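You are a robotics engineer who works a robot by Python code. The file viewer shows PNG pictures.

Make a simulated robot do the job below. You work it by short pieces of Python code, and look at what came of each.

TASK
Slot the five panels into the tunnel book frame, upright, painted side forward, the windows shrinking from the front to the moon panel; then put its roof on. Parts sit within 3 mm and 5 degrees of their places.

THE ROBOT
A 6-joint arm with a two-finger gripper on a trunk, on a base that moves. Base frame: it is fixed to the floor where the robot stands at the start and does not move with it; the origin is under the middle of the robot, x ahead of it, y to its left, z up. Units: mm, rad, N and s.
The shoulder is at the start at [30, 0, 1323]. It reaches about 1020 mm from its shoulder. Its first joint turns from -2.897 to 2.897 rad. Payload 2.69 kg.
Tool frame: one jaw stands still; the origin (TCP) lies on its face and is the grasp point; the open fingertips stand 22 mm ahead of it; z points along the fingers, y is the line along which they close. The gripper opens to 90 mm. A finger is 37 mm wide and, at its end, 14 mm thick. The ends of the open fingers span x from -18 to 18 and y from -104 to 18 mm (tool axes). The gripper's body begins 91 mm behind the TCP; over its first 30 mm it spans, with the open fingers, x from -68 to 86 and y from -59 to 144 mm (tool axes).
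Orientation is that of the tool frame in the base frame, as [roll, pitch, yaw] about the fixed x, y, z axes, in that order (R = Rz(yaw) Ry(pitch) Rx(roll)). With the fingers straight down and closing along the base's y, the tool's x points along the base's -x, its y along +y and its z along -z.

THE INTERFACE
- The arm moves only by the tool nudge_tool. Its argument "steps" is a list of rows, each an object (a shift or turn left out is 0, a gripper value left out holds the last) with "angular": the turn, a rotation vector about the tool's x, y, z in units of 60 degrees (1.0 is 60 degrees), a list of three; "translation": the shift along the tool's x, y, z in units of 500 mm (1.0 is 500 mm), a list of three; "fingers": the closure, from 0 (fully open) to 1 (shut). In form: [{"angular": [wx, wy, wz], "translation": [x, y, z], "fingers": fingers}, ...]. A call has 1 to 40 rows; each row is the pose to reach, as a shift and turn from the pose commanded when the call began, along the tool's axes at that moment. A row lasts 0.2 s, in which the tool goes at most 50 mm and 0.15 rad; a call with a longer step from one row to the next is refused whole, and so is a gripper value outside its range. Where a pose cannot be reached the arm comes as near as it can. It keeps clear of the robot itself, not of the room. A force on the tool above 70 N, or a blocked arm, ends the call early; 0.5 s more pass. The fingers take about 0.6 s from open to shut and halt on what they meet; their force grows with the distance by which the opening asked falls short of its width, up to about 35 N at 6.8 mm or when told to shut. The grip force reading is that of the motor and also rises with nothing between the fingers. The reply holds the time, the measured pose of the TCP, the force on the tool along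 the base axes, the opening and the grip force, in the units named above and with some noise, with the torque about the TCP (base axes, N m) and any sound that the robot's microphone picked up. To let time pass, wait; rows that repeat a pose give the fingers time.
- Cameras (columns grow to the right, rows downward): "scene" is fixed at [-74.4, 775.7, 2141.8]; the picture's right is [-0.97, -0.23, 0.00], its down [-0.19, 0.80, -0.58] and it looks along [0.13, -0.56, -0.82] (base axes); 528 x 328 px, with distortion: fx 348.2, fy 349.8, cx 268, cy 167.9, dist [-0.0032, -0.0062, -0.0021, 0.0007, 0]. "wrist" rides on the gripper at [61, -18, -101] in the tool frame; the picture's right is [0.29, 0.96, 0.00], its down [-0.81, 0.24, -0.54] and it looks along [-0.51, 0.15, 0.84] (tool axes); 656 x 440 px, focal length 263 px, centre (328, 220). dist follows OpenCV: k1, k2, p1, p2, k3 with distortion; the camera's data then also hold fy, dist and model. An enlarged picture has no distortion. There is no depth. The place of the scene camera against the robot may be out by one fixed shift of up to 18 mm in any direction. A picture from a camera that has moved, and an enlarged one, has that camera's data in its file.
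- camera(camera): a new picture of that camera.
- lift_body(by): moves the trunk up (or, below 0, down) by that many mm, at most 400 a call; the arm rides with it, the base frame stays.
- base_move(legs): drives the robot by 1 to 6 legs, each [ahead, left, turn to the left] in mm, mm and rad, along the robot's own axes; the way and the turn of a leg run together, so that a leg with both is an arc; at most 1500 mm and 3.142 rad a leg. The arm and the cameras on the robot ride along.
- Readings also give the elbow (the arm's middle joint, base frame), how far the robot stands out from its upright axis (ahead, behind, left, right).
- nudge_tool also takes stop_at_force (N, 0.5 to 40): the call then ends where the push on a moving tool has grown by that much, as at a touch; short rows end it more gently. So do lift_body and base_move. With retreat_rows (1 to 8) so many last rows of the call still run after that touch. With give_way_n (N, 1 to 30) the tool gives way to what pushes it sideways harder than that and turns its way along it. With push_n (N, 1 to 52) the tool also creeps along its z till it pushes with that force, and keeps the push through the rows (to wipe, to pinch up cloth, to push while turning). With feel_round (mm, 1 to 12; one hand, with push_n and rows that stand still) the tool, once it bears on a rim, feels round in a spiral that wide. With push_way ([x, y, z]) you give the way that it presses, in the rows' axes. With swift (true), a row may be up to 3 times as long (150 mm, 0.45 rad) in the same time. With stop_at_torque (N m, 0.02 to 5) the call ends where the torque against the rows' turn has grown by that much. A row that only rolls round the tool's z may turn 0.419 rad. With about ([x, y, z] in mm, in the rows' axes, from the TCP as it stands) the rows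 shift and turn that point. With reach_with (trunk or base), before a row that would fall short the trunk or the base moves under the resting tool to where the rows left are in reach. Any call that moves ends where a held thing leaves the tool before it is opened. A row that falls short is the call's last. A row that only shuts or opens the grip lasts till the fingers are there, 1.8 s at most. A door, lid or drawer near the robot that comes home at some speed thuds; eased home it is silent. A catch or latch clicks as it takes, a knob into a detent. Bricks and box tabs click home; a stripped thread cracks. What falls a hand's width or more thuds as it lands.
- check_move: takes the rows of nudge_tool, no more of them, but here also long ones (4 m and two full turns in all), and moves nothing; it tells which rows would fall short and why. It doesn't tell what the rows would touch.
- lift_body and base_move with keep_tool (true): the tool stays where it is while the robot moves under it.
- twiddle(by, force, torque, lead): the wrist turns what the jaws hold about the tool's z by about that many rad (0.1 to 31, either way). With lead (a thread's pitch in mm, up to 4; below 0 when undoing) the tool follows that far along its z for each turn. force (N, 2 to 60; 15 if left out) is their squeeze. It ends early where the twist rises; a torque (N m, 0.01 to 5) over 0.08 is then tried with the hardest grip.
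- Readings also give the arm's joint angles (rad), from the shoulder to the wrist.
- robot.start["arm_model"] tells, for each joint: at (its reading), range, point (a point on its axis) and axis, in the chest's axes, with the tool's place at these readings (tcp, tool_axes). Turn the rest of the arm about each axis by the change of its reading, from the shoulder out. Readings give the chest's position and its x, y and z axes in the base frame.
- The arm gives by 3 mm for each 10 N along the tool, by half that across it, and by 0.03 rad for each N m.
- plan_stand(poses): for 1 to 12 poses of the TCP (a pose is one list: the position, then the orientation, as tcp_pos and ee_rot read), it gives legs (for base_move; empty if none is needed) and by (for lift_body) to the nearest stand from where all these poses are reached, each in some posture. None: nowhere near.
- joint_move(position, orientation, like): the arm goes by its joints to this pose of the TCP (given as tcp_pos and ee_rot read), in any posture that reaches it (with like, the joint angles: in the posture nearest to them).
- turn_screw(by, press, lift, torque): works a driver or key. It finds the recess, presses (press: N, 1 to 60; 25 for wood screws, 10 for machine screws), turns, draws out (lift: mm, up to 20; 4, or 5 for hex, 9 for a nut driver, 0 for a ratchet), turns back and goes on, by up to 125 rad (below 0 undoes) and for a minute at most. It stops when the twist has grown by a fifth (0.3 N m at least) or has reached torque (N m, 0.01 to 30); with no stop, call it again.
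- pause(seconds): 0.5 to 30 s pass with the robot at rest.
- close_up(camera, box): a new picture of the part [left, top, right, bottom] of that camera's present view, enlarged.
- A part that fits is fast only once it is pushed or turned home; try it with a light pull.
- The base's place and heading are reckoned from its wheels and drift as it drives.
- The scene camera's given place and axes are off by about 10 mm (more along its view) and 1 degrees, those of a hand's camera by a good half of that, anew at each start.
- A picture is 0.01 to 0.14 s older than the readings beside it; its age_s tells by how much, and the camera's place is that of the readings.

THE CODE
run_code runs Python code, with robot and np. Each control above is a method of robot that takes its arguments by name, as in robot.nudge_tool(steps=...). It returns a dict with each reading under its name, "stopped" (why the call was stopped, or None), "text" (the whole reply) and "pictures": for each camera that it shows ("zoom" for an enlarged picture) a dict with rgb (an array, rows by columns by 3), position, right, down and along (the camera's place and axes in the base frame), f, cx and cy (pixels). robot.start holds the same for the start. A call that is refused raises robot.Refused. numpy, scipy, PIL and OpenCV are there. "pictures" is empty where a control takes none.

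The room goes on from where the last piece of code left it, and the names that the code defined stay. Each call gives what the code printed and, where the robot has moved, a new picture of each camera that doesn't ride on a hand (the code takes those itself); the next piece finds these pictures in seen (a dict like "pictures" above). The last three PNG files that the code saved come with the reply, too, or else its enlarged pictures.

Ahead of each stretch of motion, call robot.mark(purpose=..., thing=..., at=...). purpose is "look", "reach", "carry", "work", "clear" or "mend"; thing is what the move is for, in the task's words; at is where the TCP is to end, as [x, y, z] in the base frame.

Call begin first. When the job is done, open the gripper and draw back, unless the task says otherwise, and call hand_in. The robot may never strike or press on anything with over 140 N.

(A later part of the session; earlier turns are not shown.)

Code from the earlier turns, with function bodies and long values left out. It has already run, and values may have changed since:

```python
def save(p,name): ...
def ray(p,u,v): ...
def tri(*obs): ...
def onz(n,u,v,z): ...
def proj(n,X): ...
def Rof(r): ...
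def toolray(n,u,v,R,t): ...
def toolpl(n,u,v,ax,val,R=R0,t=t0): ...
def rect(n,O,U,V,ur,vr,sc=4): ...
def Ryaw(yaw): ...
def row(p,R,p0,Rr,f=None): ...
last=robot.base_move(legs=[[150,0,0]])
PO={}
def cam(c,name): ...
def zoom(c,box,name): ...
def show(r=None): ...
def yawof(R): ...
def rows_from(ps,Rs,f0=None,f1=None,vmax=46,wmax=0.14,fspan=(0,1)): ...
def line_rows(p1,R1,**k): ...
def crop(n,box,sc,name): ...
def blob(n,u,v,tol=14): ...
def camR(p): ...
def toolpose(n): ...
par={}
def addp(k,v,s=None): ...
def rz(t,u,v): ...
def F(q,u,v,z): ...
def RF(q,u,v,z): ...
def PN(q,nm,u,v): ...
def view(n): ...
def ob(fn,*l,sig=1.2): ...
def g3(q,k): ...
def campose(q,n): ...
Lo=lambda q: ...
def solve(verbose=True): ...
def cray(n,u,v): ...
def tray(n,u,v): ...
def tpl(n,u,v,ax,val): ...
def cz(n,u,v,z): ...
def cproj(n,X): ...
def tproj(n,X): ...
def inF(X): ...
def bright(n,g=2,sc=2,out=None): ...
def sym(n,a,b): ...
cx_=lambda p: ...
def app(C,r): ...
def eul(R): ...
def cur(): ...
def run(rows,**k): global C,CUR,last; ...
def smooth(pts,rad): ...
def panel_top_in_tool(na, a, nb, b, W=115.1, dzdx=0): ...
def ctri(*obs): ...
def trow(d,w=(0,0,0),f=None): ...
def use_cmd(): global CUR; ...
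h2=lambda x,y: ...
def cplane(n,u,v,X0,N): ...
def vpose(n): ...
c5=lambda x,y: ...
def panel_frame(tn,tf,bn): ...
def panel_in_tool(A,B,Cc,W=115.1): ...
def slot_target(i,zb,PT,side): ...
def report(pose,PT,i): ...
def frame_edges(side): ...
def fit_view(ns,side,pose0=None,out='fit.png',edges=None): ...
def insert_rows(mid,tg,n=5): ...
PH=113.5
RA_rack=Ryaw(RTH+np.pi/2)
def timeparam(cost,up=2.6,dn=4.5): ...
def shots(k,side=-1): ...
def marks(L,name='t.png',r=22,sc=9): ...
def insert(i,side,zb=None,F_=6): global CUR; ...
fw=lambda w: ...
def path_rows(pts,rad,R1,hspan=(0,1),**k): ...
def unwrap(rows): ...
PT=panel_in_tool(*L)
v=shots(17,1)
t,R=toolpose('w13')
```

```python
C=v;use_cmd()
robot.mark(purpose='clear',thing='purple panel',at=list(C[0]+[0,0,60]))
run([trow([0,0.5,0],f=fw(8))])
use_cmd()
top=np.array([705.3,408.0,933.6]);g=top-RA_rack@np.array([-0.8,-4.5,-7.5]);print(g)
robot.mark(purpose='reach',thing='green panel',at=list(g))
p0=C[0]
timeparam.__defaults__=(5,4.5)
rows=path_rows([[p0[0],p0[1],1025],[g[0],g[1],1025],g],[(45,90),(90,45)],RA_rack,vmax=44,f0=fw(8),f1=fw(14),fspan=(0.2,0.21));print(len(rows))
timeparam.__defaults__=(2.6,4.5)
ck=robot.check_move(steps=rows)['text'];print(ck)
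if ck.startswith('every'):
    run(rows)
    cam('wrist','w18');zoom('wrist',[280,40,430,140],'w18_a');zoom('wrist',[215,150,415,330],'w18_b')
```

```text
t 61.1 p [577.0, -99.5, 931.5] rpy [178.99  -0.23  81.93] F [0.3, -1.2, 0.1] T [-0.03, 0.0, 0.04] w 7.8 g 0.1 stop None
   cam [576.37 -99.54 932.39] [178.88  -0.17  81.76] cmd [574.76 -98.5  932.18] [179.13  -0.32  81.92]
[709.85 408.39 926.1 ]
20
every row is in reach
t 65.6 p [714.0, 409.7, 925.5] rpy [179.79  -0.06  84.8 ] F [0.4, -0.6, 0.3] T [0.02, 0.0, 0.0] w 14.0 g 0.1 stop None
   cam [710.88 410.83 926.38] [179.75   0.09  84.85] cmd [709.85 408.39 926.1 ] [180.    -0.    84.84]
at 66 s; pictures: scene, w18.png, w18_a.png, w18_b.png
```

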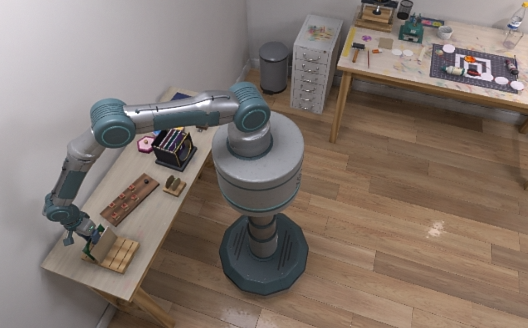

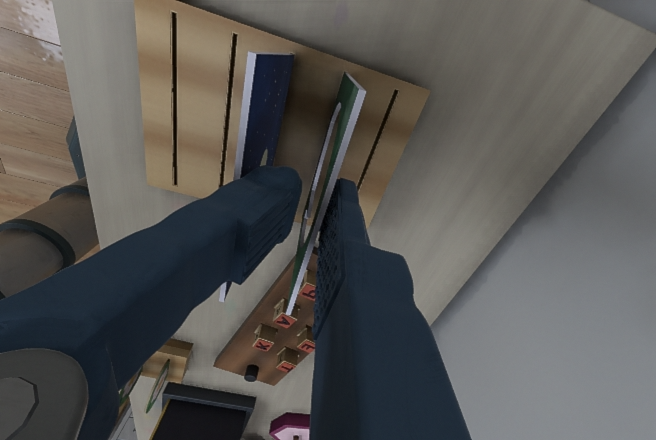

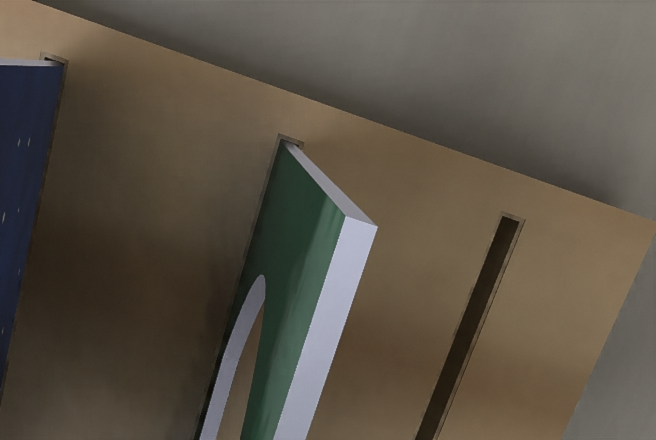

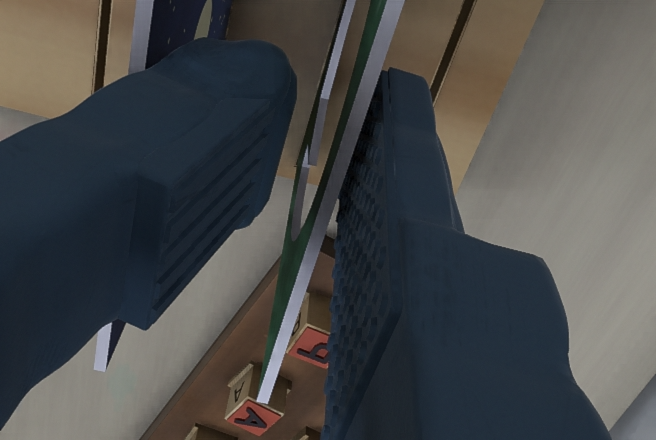

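```python
a,b=panel_top_in_tool('w18_a',(361.5,221),'w18_b',(262,402.5));ft=tpl('w18_a',292,144,2,a[2]+101.2);print(a,b,ft)
dy=(ft[1]+1.0);dx=(a[0]+b[0])/2;dz=a[2]+7.5
print(dx,dy,dz)
print('moon',tpl('w18',252,52,2,a[2]),tpl('w18_b',99,370,2,a[2]))
run([trow([dx,dy,dz],f=fw(9)),trow([dx,dy,dz],f=1.0)])
zoom('wrist',[280,40,430,140],'w19_a');zoom('wrist',[215,150,415,330],'w19_b')
Cg=C
```

```text
[56.71 -2.6  -7.22] [-58.39  -2.37  -7.22] [56.82 -2.57 93.98]
-0.8426626232243137 -1.5749744415262121 0.28223917896659145
moon [ 56.77 -38.09  -7.22] [-58.47 -38.12  -7.22]
t 67.2 p [712.0, 407.7, 924.4] rpy [179.85  -0.17  84.97] F [-0.4, 1.9, 0.0] T [0.22, -0.03, 0.01] w 2.4 g 31.8 stop None
   cam [711.67 408.2  927.23] [179.87  -0.1   84.91] cmd [708.21 407.69 925.82] [180.    -0.    84.84]
at 67 s; pictures: scene, w19_a.png, w19_b.png
```

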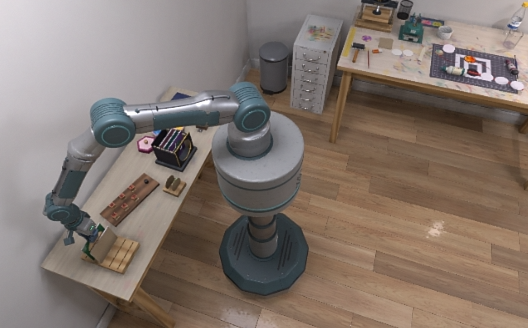

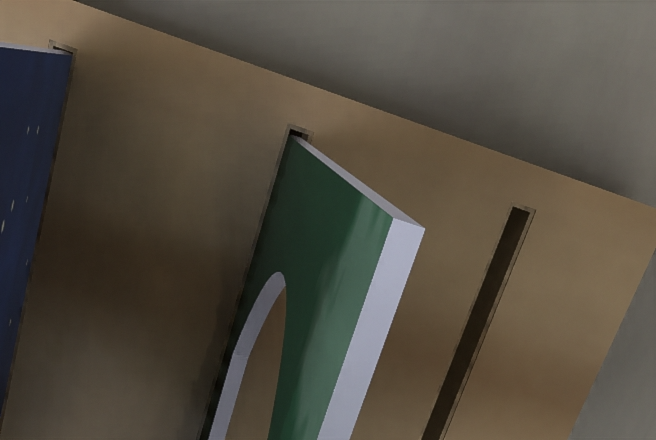

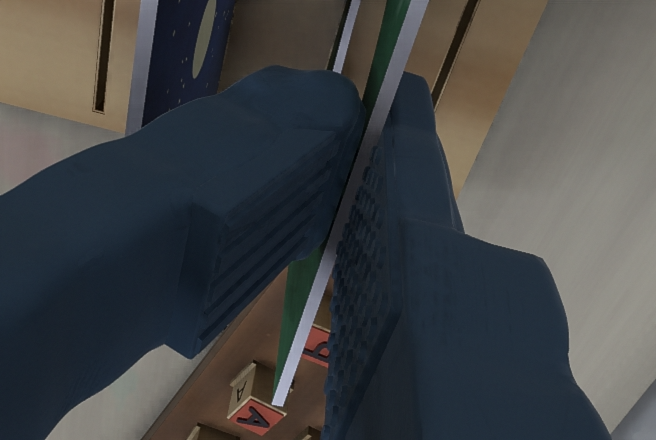

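```python
a,b=panel_top_in_tool('w19_a',(409,222.5),'w19_b',(277.5,405));print(a,b)
PT=panel_frame(a,b,a+[-0.3,-1.5,PH])
use_cmd();p0=C[0]
tg=slot_target(1,par['zr']+8,PT,1)
robot.mark(purpose='carry',thing='green panel',at=list(slot_target(1,par['zf']+12,PT,1)[0]))
rows=path_rows([[p0[0],p0[1],1090],[tg[0][0],tg[0][1],1090],tg[0]],[(80,100),(60,30)],tg[1],vmax=42);print(len(rows))
run(rows);print(last['joint angles']);v=shots(20,1)
```

```text
[57.65  0.68 -7.79] [-57.45   1.02  -7.79]
20
t 72.3 p [554.3, -96.8, 1036.1] rpy [179.05   0.06  81.88] F [-0.4, -0.7, 0.7] T [-0.01, -0.02, -0.02] w 2.4 g 31.2 stop None
   cam [ 553.62  -96.45 1036.22] [178.95  -0.12  82.03] cmd [ 552.18  -95.6  1036.57] [179.24  -0.    81.85]
[0.265, 0.606, 0.0, 2.335, 0.012, 0.182, 1.438]
fit n 148 inl 132 med mm 0.06802224296822865 dx [-2.05 -0.05 -0.25] [0. 0. 0.]
at 72 s; pictures: scene, w20_a.png, w20_b.png, fit.png
```

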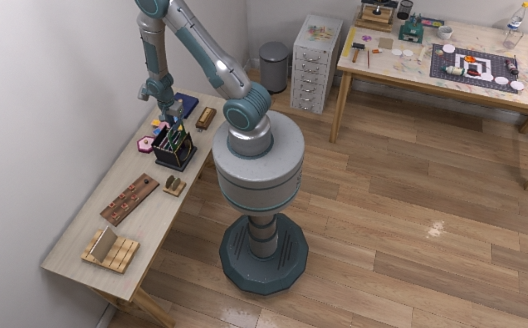

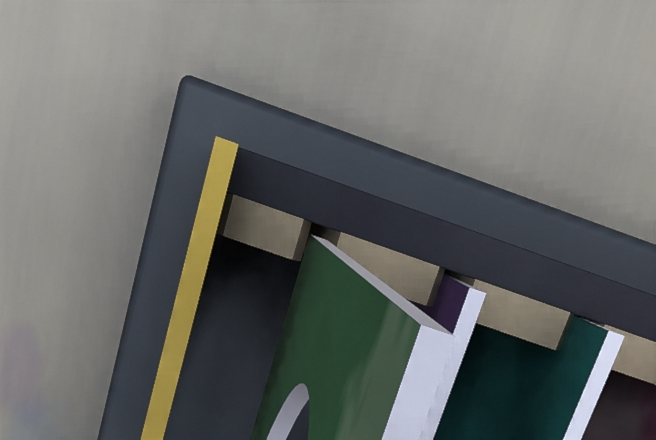

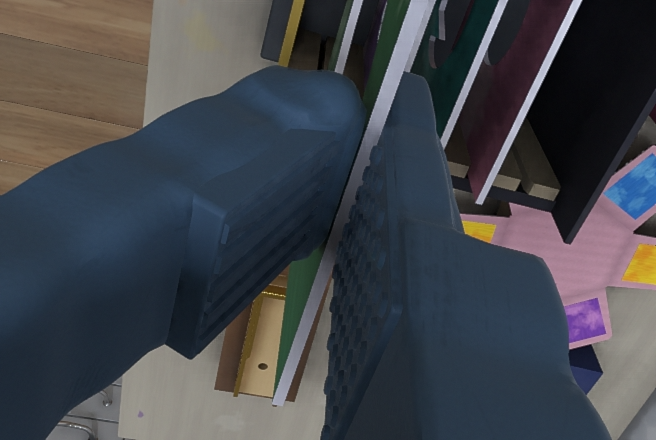

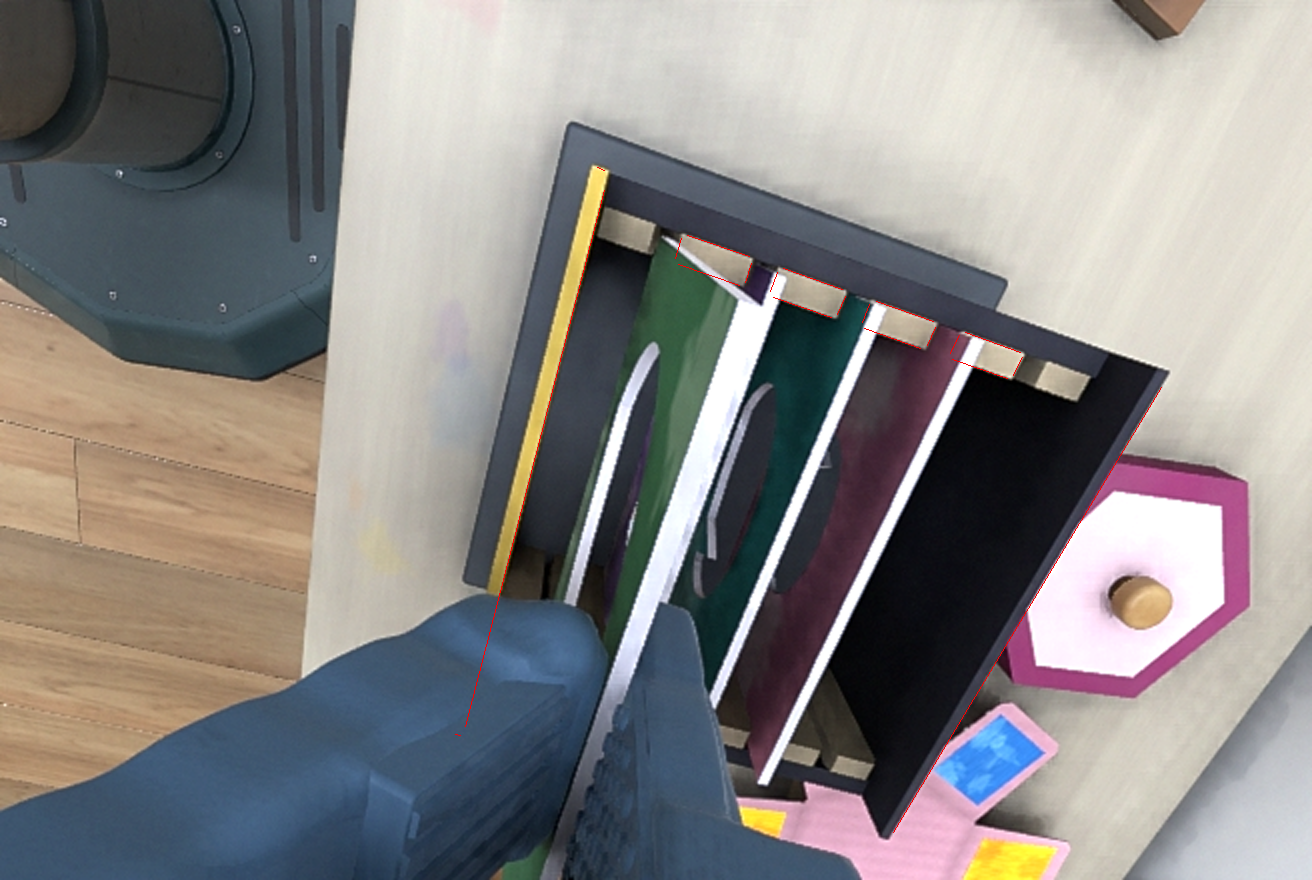

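```python
L=[('w20_a',437,329),('w20_b',277,405),('w20_a',319.5,237)];marks(L)
PT=panel_in_tool(*L);report(v,PT,1)
zoom('scene',[158,108,200,150],'s20');bright('s20',1.7,3)
```

```text
panel in tool [57.73  0.53 -8.04] [-57.37   0.9   -7.88] [ 57.88  -1.31 105.45]
bot near [ -0.62  57.02 930.64]
bot far [ -0.21 -58.08 930.24]
top mid [  -0.65   -0.92 1043.93]
at 72 s; pictures: t.png, s20.png, b_s20.png
```

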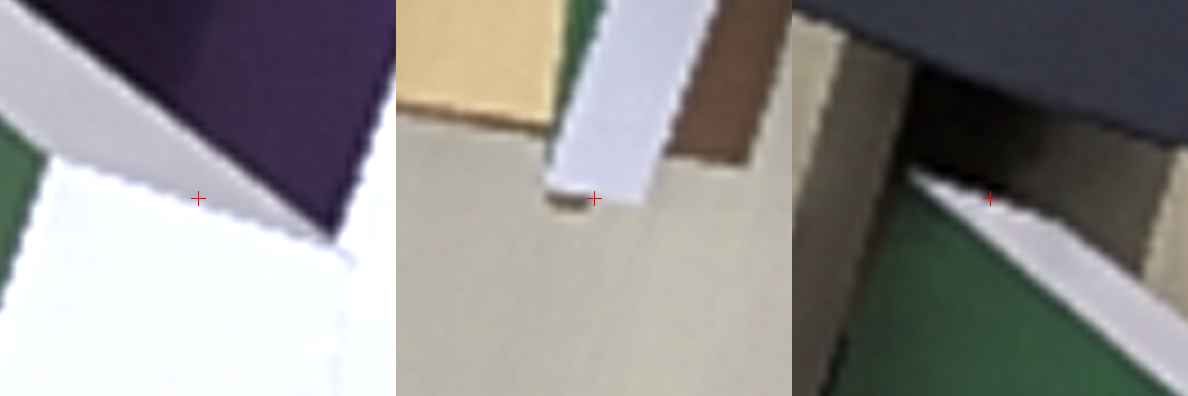

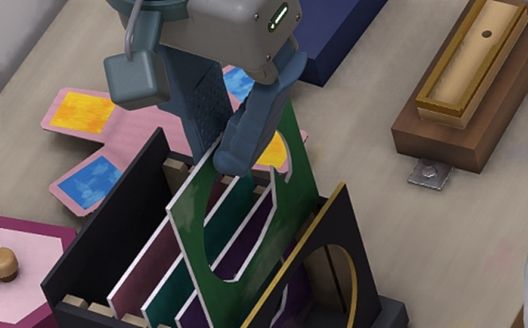

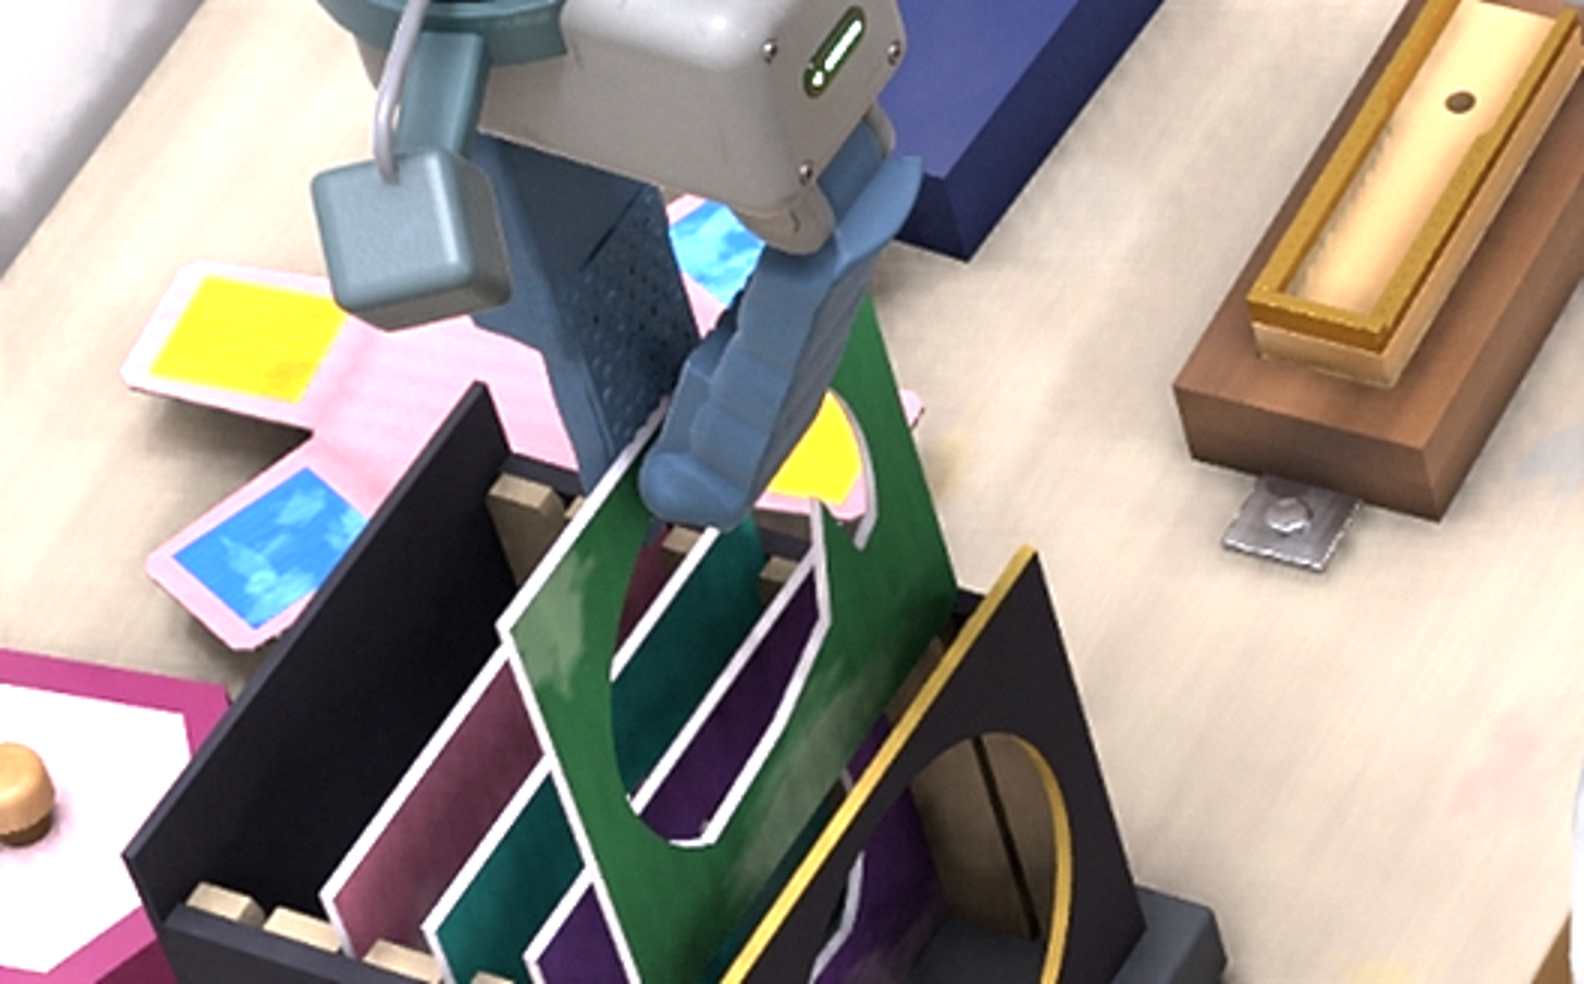

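```python
t,R=v
off=np.array([503/3-.33,627/3-.33])-cproj('s20',t+R@np.array([57.73,.53,-8.04]));print(off)
for uv in [(660,518),(690,525),(725,529),(748,510)]:
    o,d=cray('s20',uv[0]/3-.33-off[0],uv[1]/3-.33-off[1]);o=R.T@(o-t);d=R.T@d
    print(uv,[np.round(o+d*(x-o[0])/d[0],1).tolist() for x in (12,15,18)])
for uv in [(335,72),(300,71),(272,66)]:print(uv,[np.round(tpl('w20_b',*uv,0,x),1).tolist() for x in (12,15,18)])
```

```text
[ 0.05 -1.88]
(660, 518) [[12.0, 0.4, 11.7], [15.0, -2.5, 7.3], [18.0, -5.3, 2.9]]
(690, 525) [[12.0, -6.0, 10.9], [15.0, -8.8, 6.5], [18.0, -11.6, 2.1]]
(725, 529) [[12.0, -13.7, 8.7], [15.0, -16.5, 4.3], [18.0, -19.2, -0.1]]
(748, 510) [[12.0, -20.3, 0.7], [15.0, -23.0, -3.6], [18.0, -25.8, -8.0]]
(335, 72) [[12.0, -6.2, 18.0], [15.0, -6.7, 10.9], [18.0, -7.2, 3.9]]
(300, 71) [[12.0, -13.0, 13.8], [15.0, -13.1, 7.0], [18.0, -13.2, 0.3]]
(272, 66) [[12.0, -18.3, 12.6], [15.0, -18.1, 5.9], [18.0, -18.0, -0.9]]
at 72 s; pictures: none, as the robot has not moved
```

```python
zb=par['zt']+14-PT[0][2]-PH;print(zb)
insert(1,1,zb=zb,F_=5);print(last['joint angles'])
v=shots(21,1);report(v,PT,1);zoom('scene',[148,122,204,172],'s21')
```

```text
851.1996827727746
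t 73.5 p [556.7, -96.8, 1026.6] rpy [179.05  -0.06  81.42] F [-0.4, -0.4, 1.3] T [0.0, 0.02, 0.05] w 2.4 g 31.6 stop stopped in row 2: the force on the tool changed by as much as was asked; the commanded pose now lies on the row's line, as far along as the tool got
   cam [ 553.9   -95.89 1028.37] [179.15  -0.01  81.52] cmd [552.51 -94.91 957.33] [179.36   0.2   81.65]
[0.262, 0.628, 0.0, 2.328, 0.007, 0.168, 1.456]
fit n 144 inl 126 med mm 0.06440588143498206 dx [-1.12  0.84 -0.14] [0.   0.   0.09]
bot near [  0.45  58.43 922.78]
bot far [  0.01 -56.67 922.6 ]
top mid [   0.38    0.7  1036.19]
at 74 s; pictures: scene, w21_b.png, fit.png, s21.png
```

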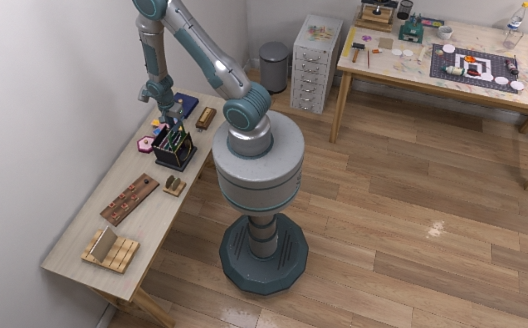

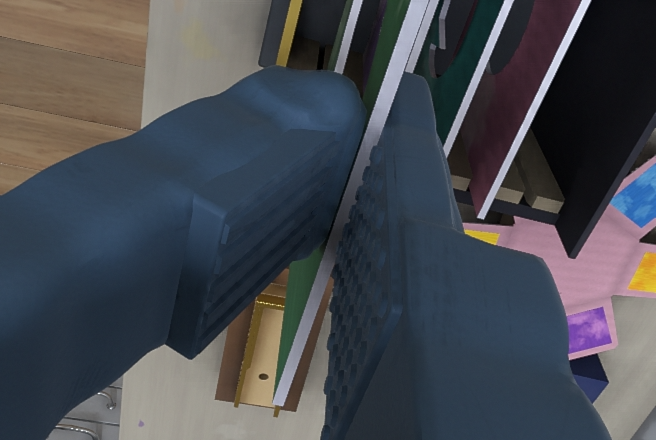

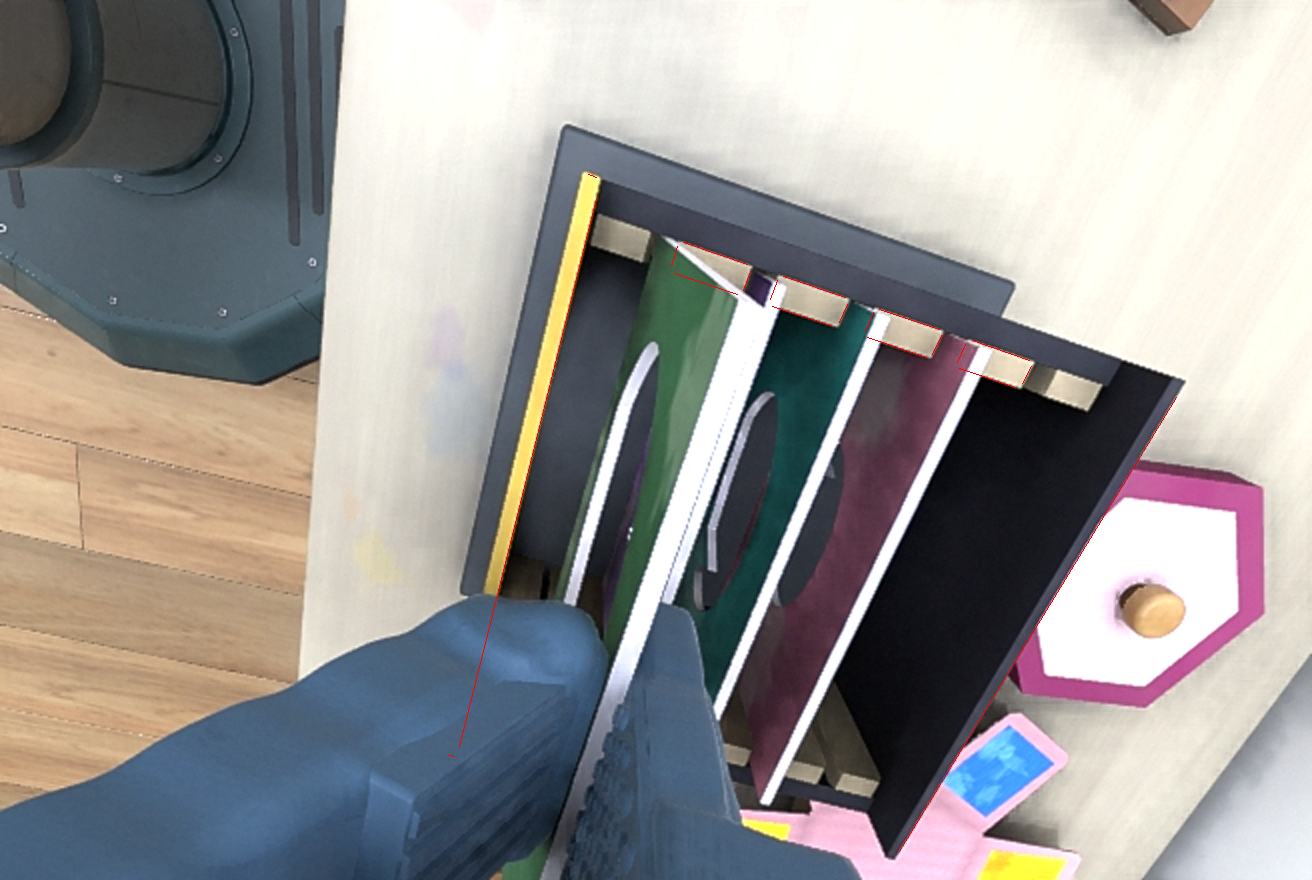

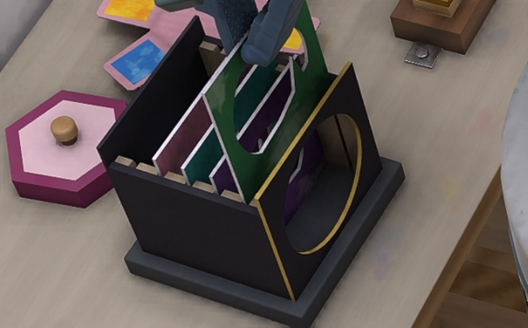

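```python
L=[('w21_a',437,329),('w21_b',277,405),('w21_a',319.5,237)];marks(L);bright('w21_a',1.6,2)
```

```text
at 74 s; pictures: t.png, b_w21_a.png
```

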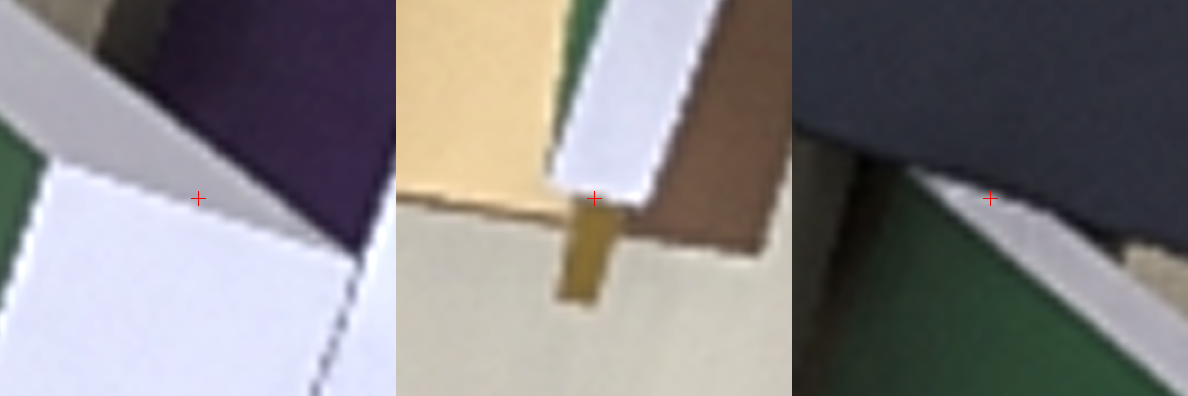

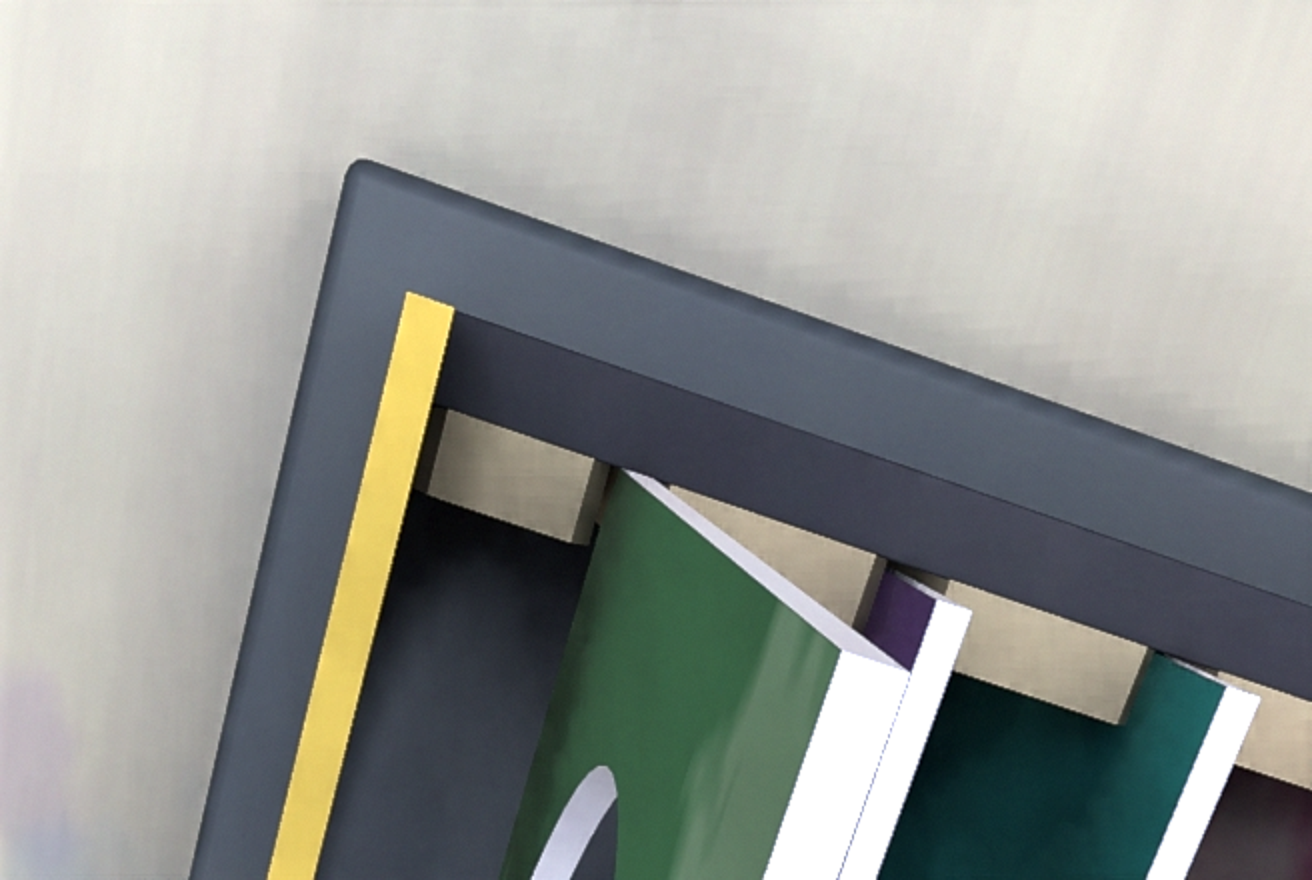

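```python
PT=panel_in_tool(('w21_a',437.5,330),('w21_b',277.5,405),('w21_a',318.5,236.3));report(v,PT,1)
robot.mark(purpose='mend',thing='green panel',at=list(slot_target(1,zb,PT,1)[0]))
CUR=v
tg=slot_target(1,zb,PT,1);mid=slot_target(1,par['zr']+1.5,PT,1)
run(insert_rows(mid,tg),stop_at_force=5);print(last['joint angles'])
v=shots(22,1);report(v,PT,1);zoom('scene',[148,122,204,172],'s22')
```

```text
panel in tool [57.68  0.58 -8.07] [-57.42   1.02  -7.81] [ 57.92  -1.48 105.41]
bot near [  0.28  58.47 922.82]
bot far [ -0.09 -56.63 922.54]
top mid [   0.46    0.65 1036.18]
t 77.0 p [554.0, -97.2, 956.4] rpy [179.05   0.06  81.47] F [0.8, -0.3, -0.3] T [0.0, -0.01, 0.02] w 2.4 g 31.5 stop None
   cam [554.85 -95.57 956.88] [179.15   0.1   81.6 ] cmd [551.69 -95.74 885.86] [179.17   0.33  81.83]
[0.262, 0.824, 0.0, 2.285, 0.061, 0.014, 1.4]
fit n 96 inl 90 med mm 0.07522897811732875 dx [-2.96  0.43  0.98] [-0.01 -0.    0.09]
bot near [ -0.67  58.05 852.33]
bot far [ -0.88 -57.05 852.3 ]
top mid [ -0.41   0.46 965.82]
at 77 s; pictures: scene, w22_b.png, fit.png, s22.png
```

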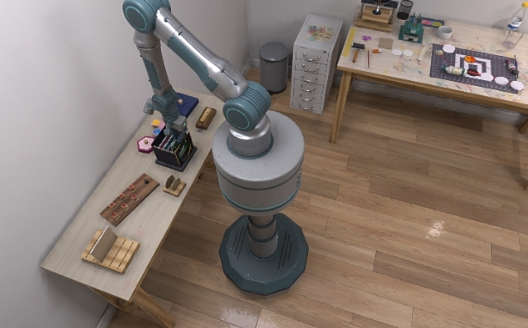

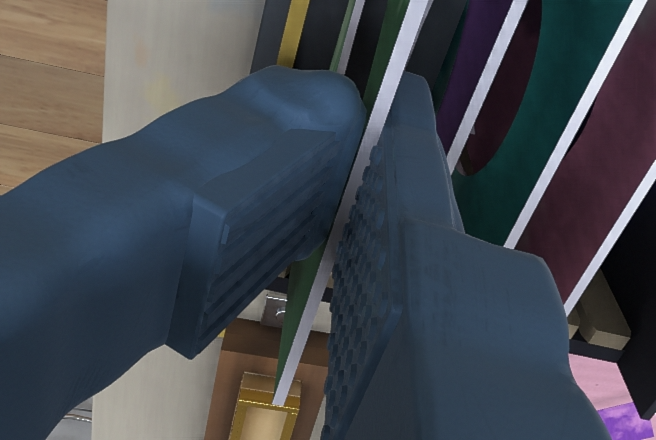

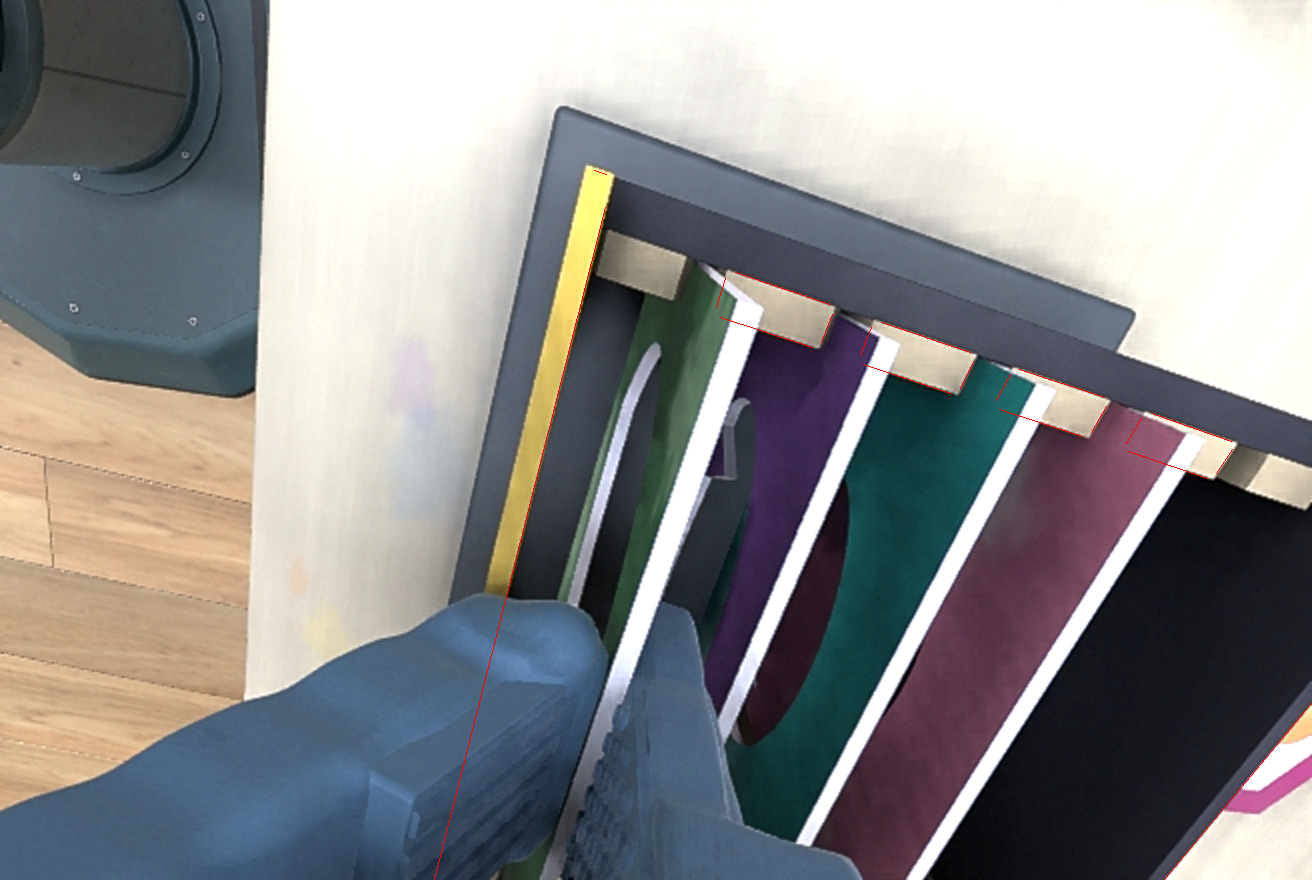

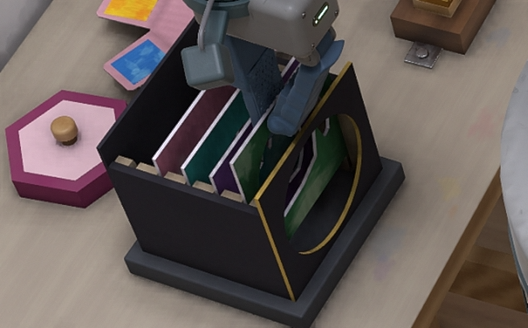

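```python
C=v;use_cmd()
robot.mark(purpose='clear',thing='green panel',at=list(C[0]+[0,0,40]))
run([trow([0,0.8,0],f=fw(7.5))]);print(last['text'])
v=shots(23,1);zoom('scene',[148,122,204,172],'s23')
```

```text
t 77.8 p [554.8, -97.8, 956.4] rpy [179.16  -0.06  81.42] F [0.1, 0.0, 0.2] T [0.01, -0.02, 0.01] w 8.0 g 0.0 stop None
   cam [553.74 -96.91 956.64] [179.24   0.08  81.63] cmd [552.69 -95.25 957.88] [179.15   0.11  81.69]
time: 77.8
tcp_pos: [554.8, -97.8, 956.4]
ee_rot: [3.127, -0.001, 1.421]
wrist_force: [0.1, 0.0, 0.2]
ft_torque: [0.01, -0.02, 0.01]
width: 8.0
grip_force: 0.0
joint angles: [0.264, 0.826, 0.0, 2.281, 0.059, 0.017, 1.4]
elbow: [498.9, -83.1, 1567.9]
joints allow a turn about the tool's z of: [2.618, -5.934]
trunk travel left (down, up): [-392.0, 148.0]
robot x, y, heading: [154.3, 5.7, 0.004]
stands out: [553.0, 270.0, 270.0, 270.0]
chest position: [156.9, -0.6, 1322.5]
chest axes: [[1.0, 0.0044, -0.0029], [-0.0044, 1.0, 0.0007], [0.0029, -0.0007, 1.0]]
fit n 98 inl 92 med mm 0.08516512689239046 dx [-1.62  0.91  0.82] [-0.01  0.   -0.01]
at 78 s; pictures: scene, w23_b.png, fit.png, s23.png
```

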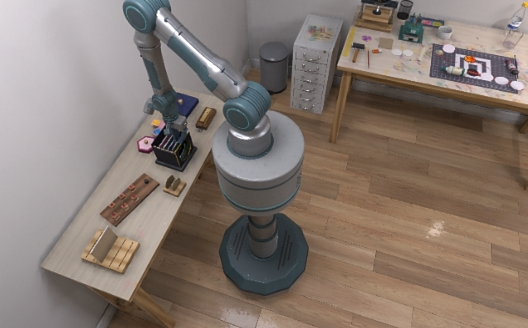

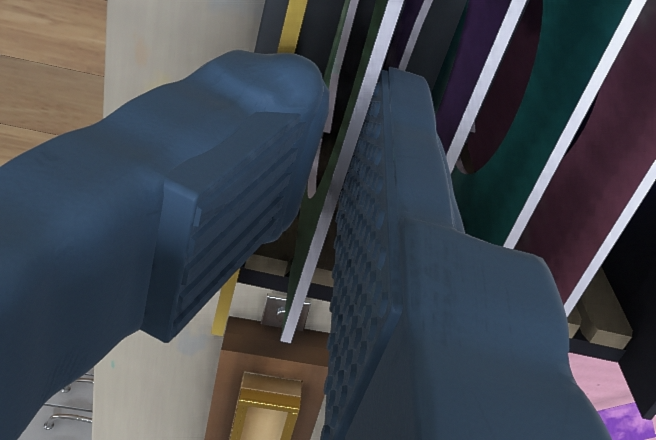

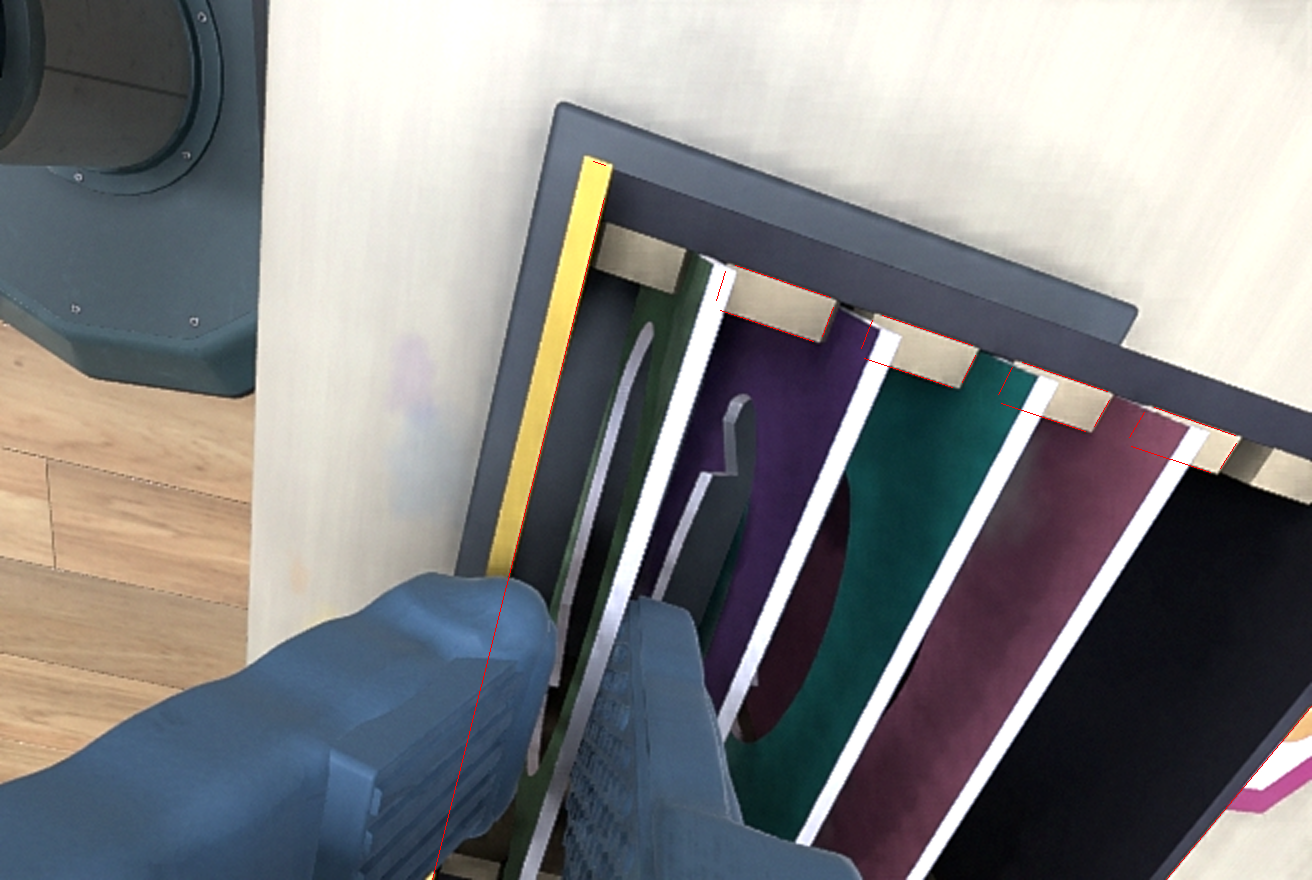

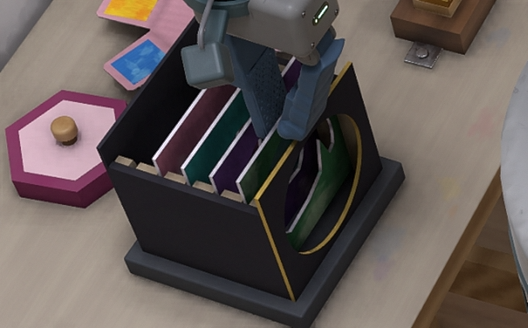

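```python
a,b=panel_top_in_tool('w23_c',h2(724,264),'w23_b',(285.5,342));t,R=v
ga,gb=inF(t+R@a),inF(t+R@b);print(ga,gb)
assert abs(ga[2]-941.3)<2
C=v;use_cmd()
top=np.array([705.3+1.9-35.5,408.0+3.1,933.4]);g=top-RA_rack@np.array([0,-4.5,-7]);print(g)
robot.mark(purpose='reach',thing='moon panel',at=list(g))
p0=C[0]
timeparam.__defaults__=(6,4.5)
rows=path_rows([[p0[0],p0[1],1025],[g[0],g[1],1025],g],[(40,90),(90,45)],RA_rack,vmax=44,f0=fw(7.5),f1=fw(15),fspan=(0.2,0.21));print(len(rows))
timeparam.__defaults__=(2.6,4.5)
ck=robot.check_move(steps=rows)['text'];print(ck)
if ck.startswith('every'):
    run(rows)
    cam('wrist','w24');zoom('wrist',[280,40,430,140],'w24_a');zoom('wrist',[215,150,415,330],'w24_b')
```

```text
[-44.97  59.05 948.47] [-44.29 -56.05 948.67]
Traceback (most recent call last):
  File "code58", line 4, in <module>
    assert abs(ga[2]-941.3)<2
           ^^^^^^^^^^^^^^^^^^
AssertionError
at 78 s; pictures: none, as the robot has not moved
```

```python
print(a,b)
v=shots(24,1);zoom('scene',[148,122,204,172],'s24')
```

```text
[59.57 -0.91  8.88] [-55.52   0.56   8.88]
fit n 99 inl 93 med mm 0.08882354619066056 dx [-1.61  0.9   0.8 ] [-0.01  0.    0.  ]
at 78 s; pictures: w24_b.png, fit.png, s24.png
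```

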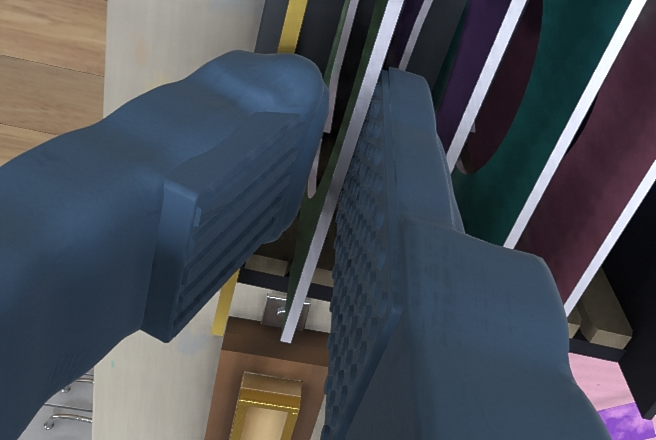

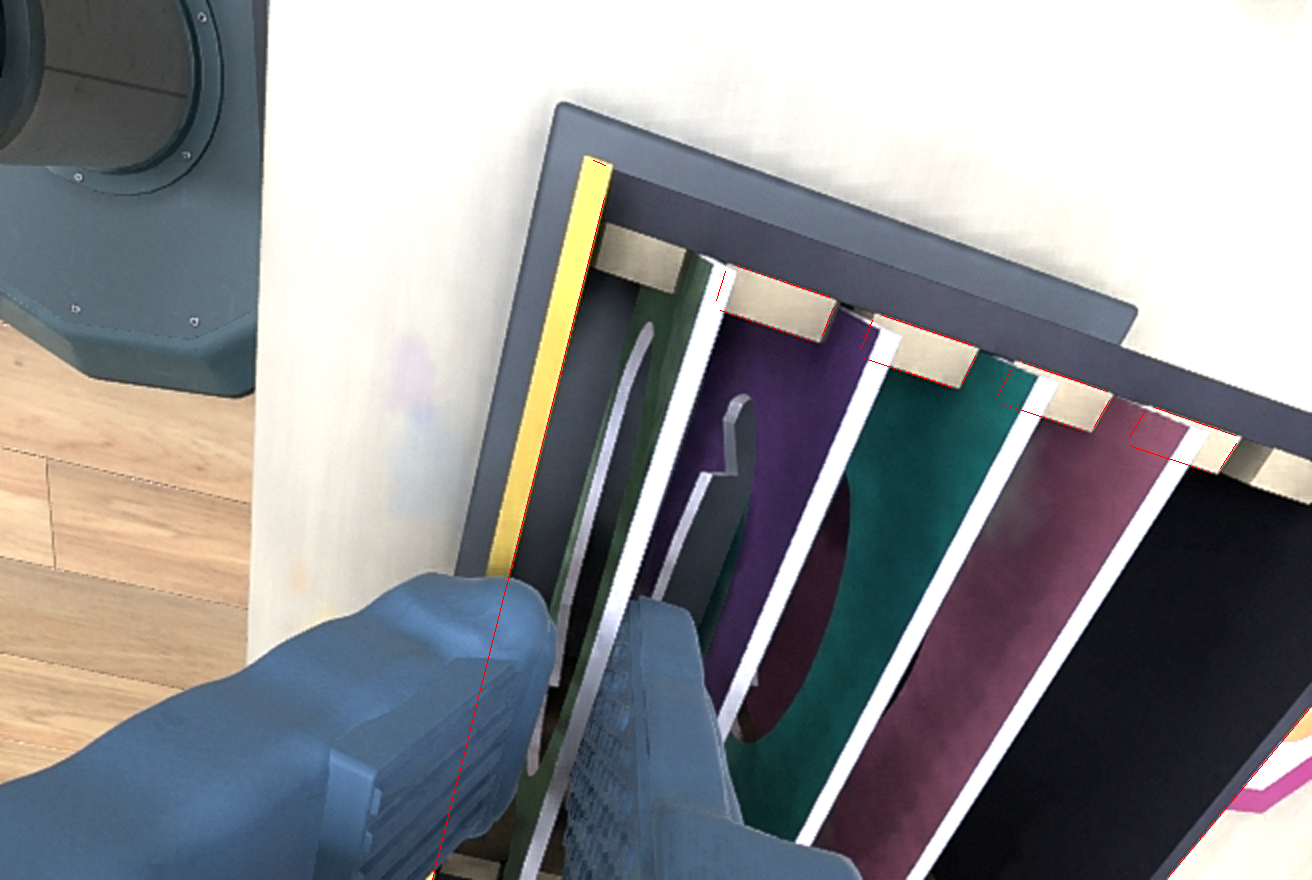

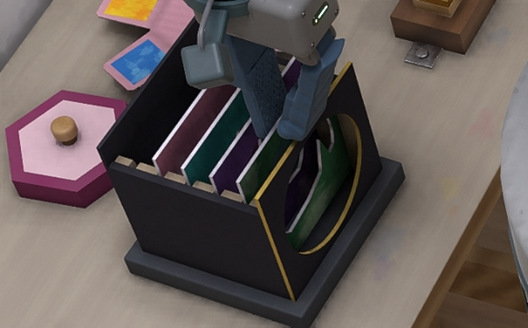

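```python
zoom('wrist',[320,50,530,150],'w24_d');bright('w24_d',1.0,2)
crop('s24',(120,120,290,220),7,'t.png')
zoom('wrist',[255,225,455,325],'w24_e');bright('w24_e',1.6,2)
t,R=v
for i in range(1,5):
    X=F(par,(i-3)*par['pitch'],57.55,941.3);X2=F(par,(i-3)*par['pitch'],-57.55,941.3)
    print(i,tproj('w24_d',R.T@(X-t))*2,tproj('w24_e',R.T@(X2-t))*2,(cproj('s24',X)-120)*7)
X=F(par,-2*par['pitch'],57.55,948.3);print(tproj('w24_d',R.T@(X-t))*2,tproj('w24_e',R.T@(F(par,-2*par['pitch'],-57.55,948.3)-t))*2,(cproj('s24',X)-120)*7)
bright('w24_d',1.0,2);crop('s24',(120,120,290,220),7,'t.png');bright('w24_e',1.6,2)
```

```text
1 [276.93 328.32] [288.07 490.61] [833.61 464.82]
2 [591.9  434.37] [510.1  536.06] [633.19 400.26]
3 [887.88 534.02] [723.39 579.72] [434.01 336.1 ]
4 [1166.52  627.83] [928.45 621.69] [236.05 272.34]
[290.98 339.06] [281.11 547.25] [816.35 419.29]
at 78 s; pictures: b_w24_d.png, t.png, b_w24_e.png
```

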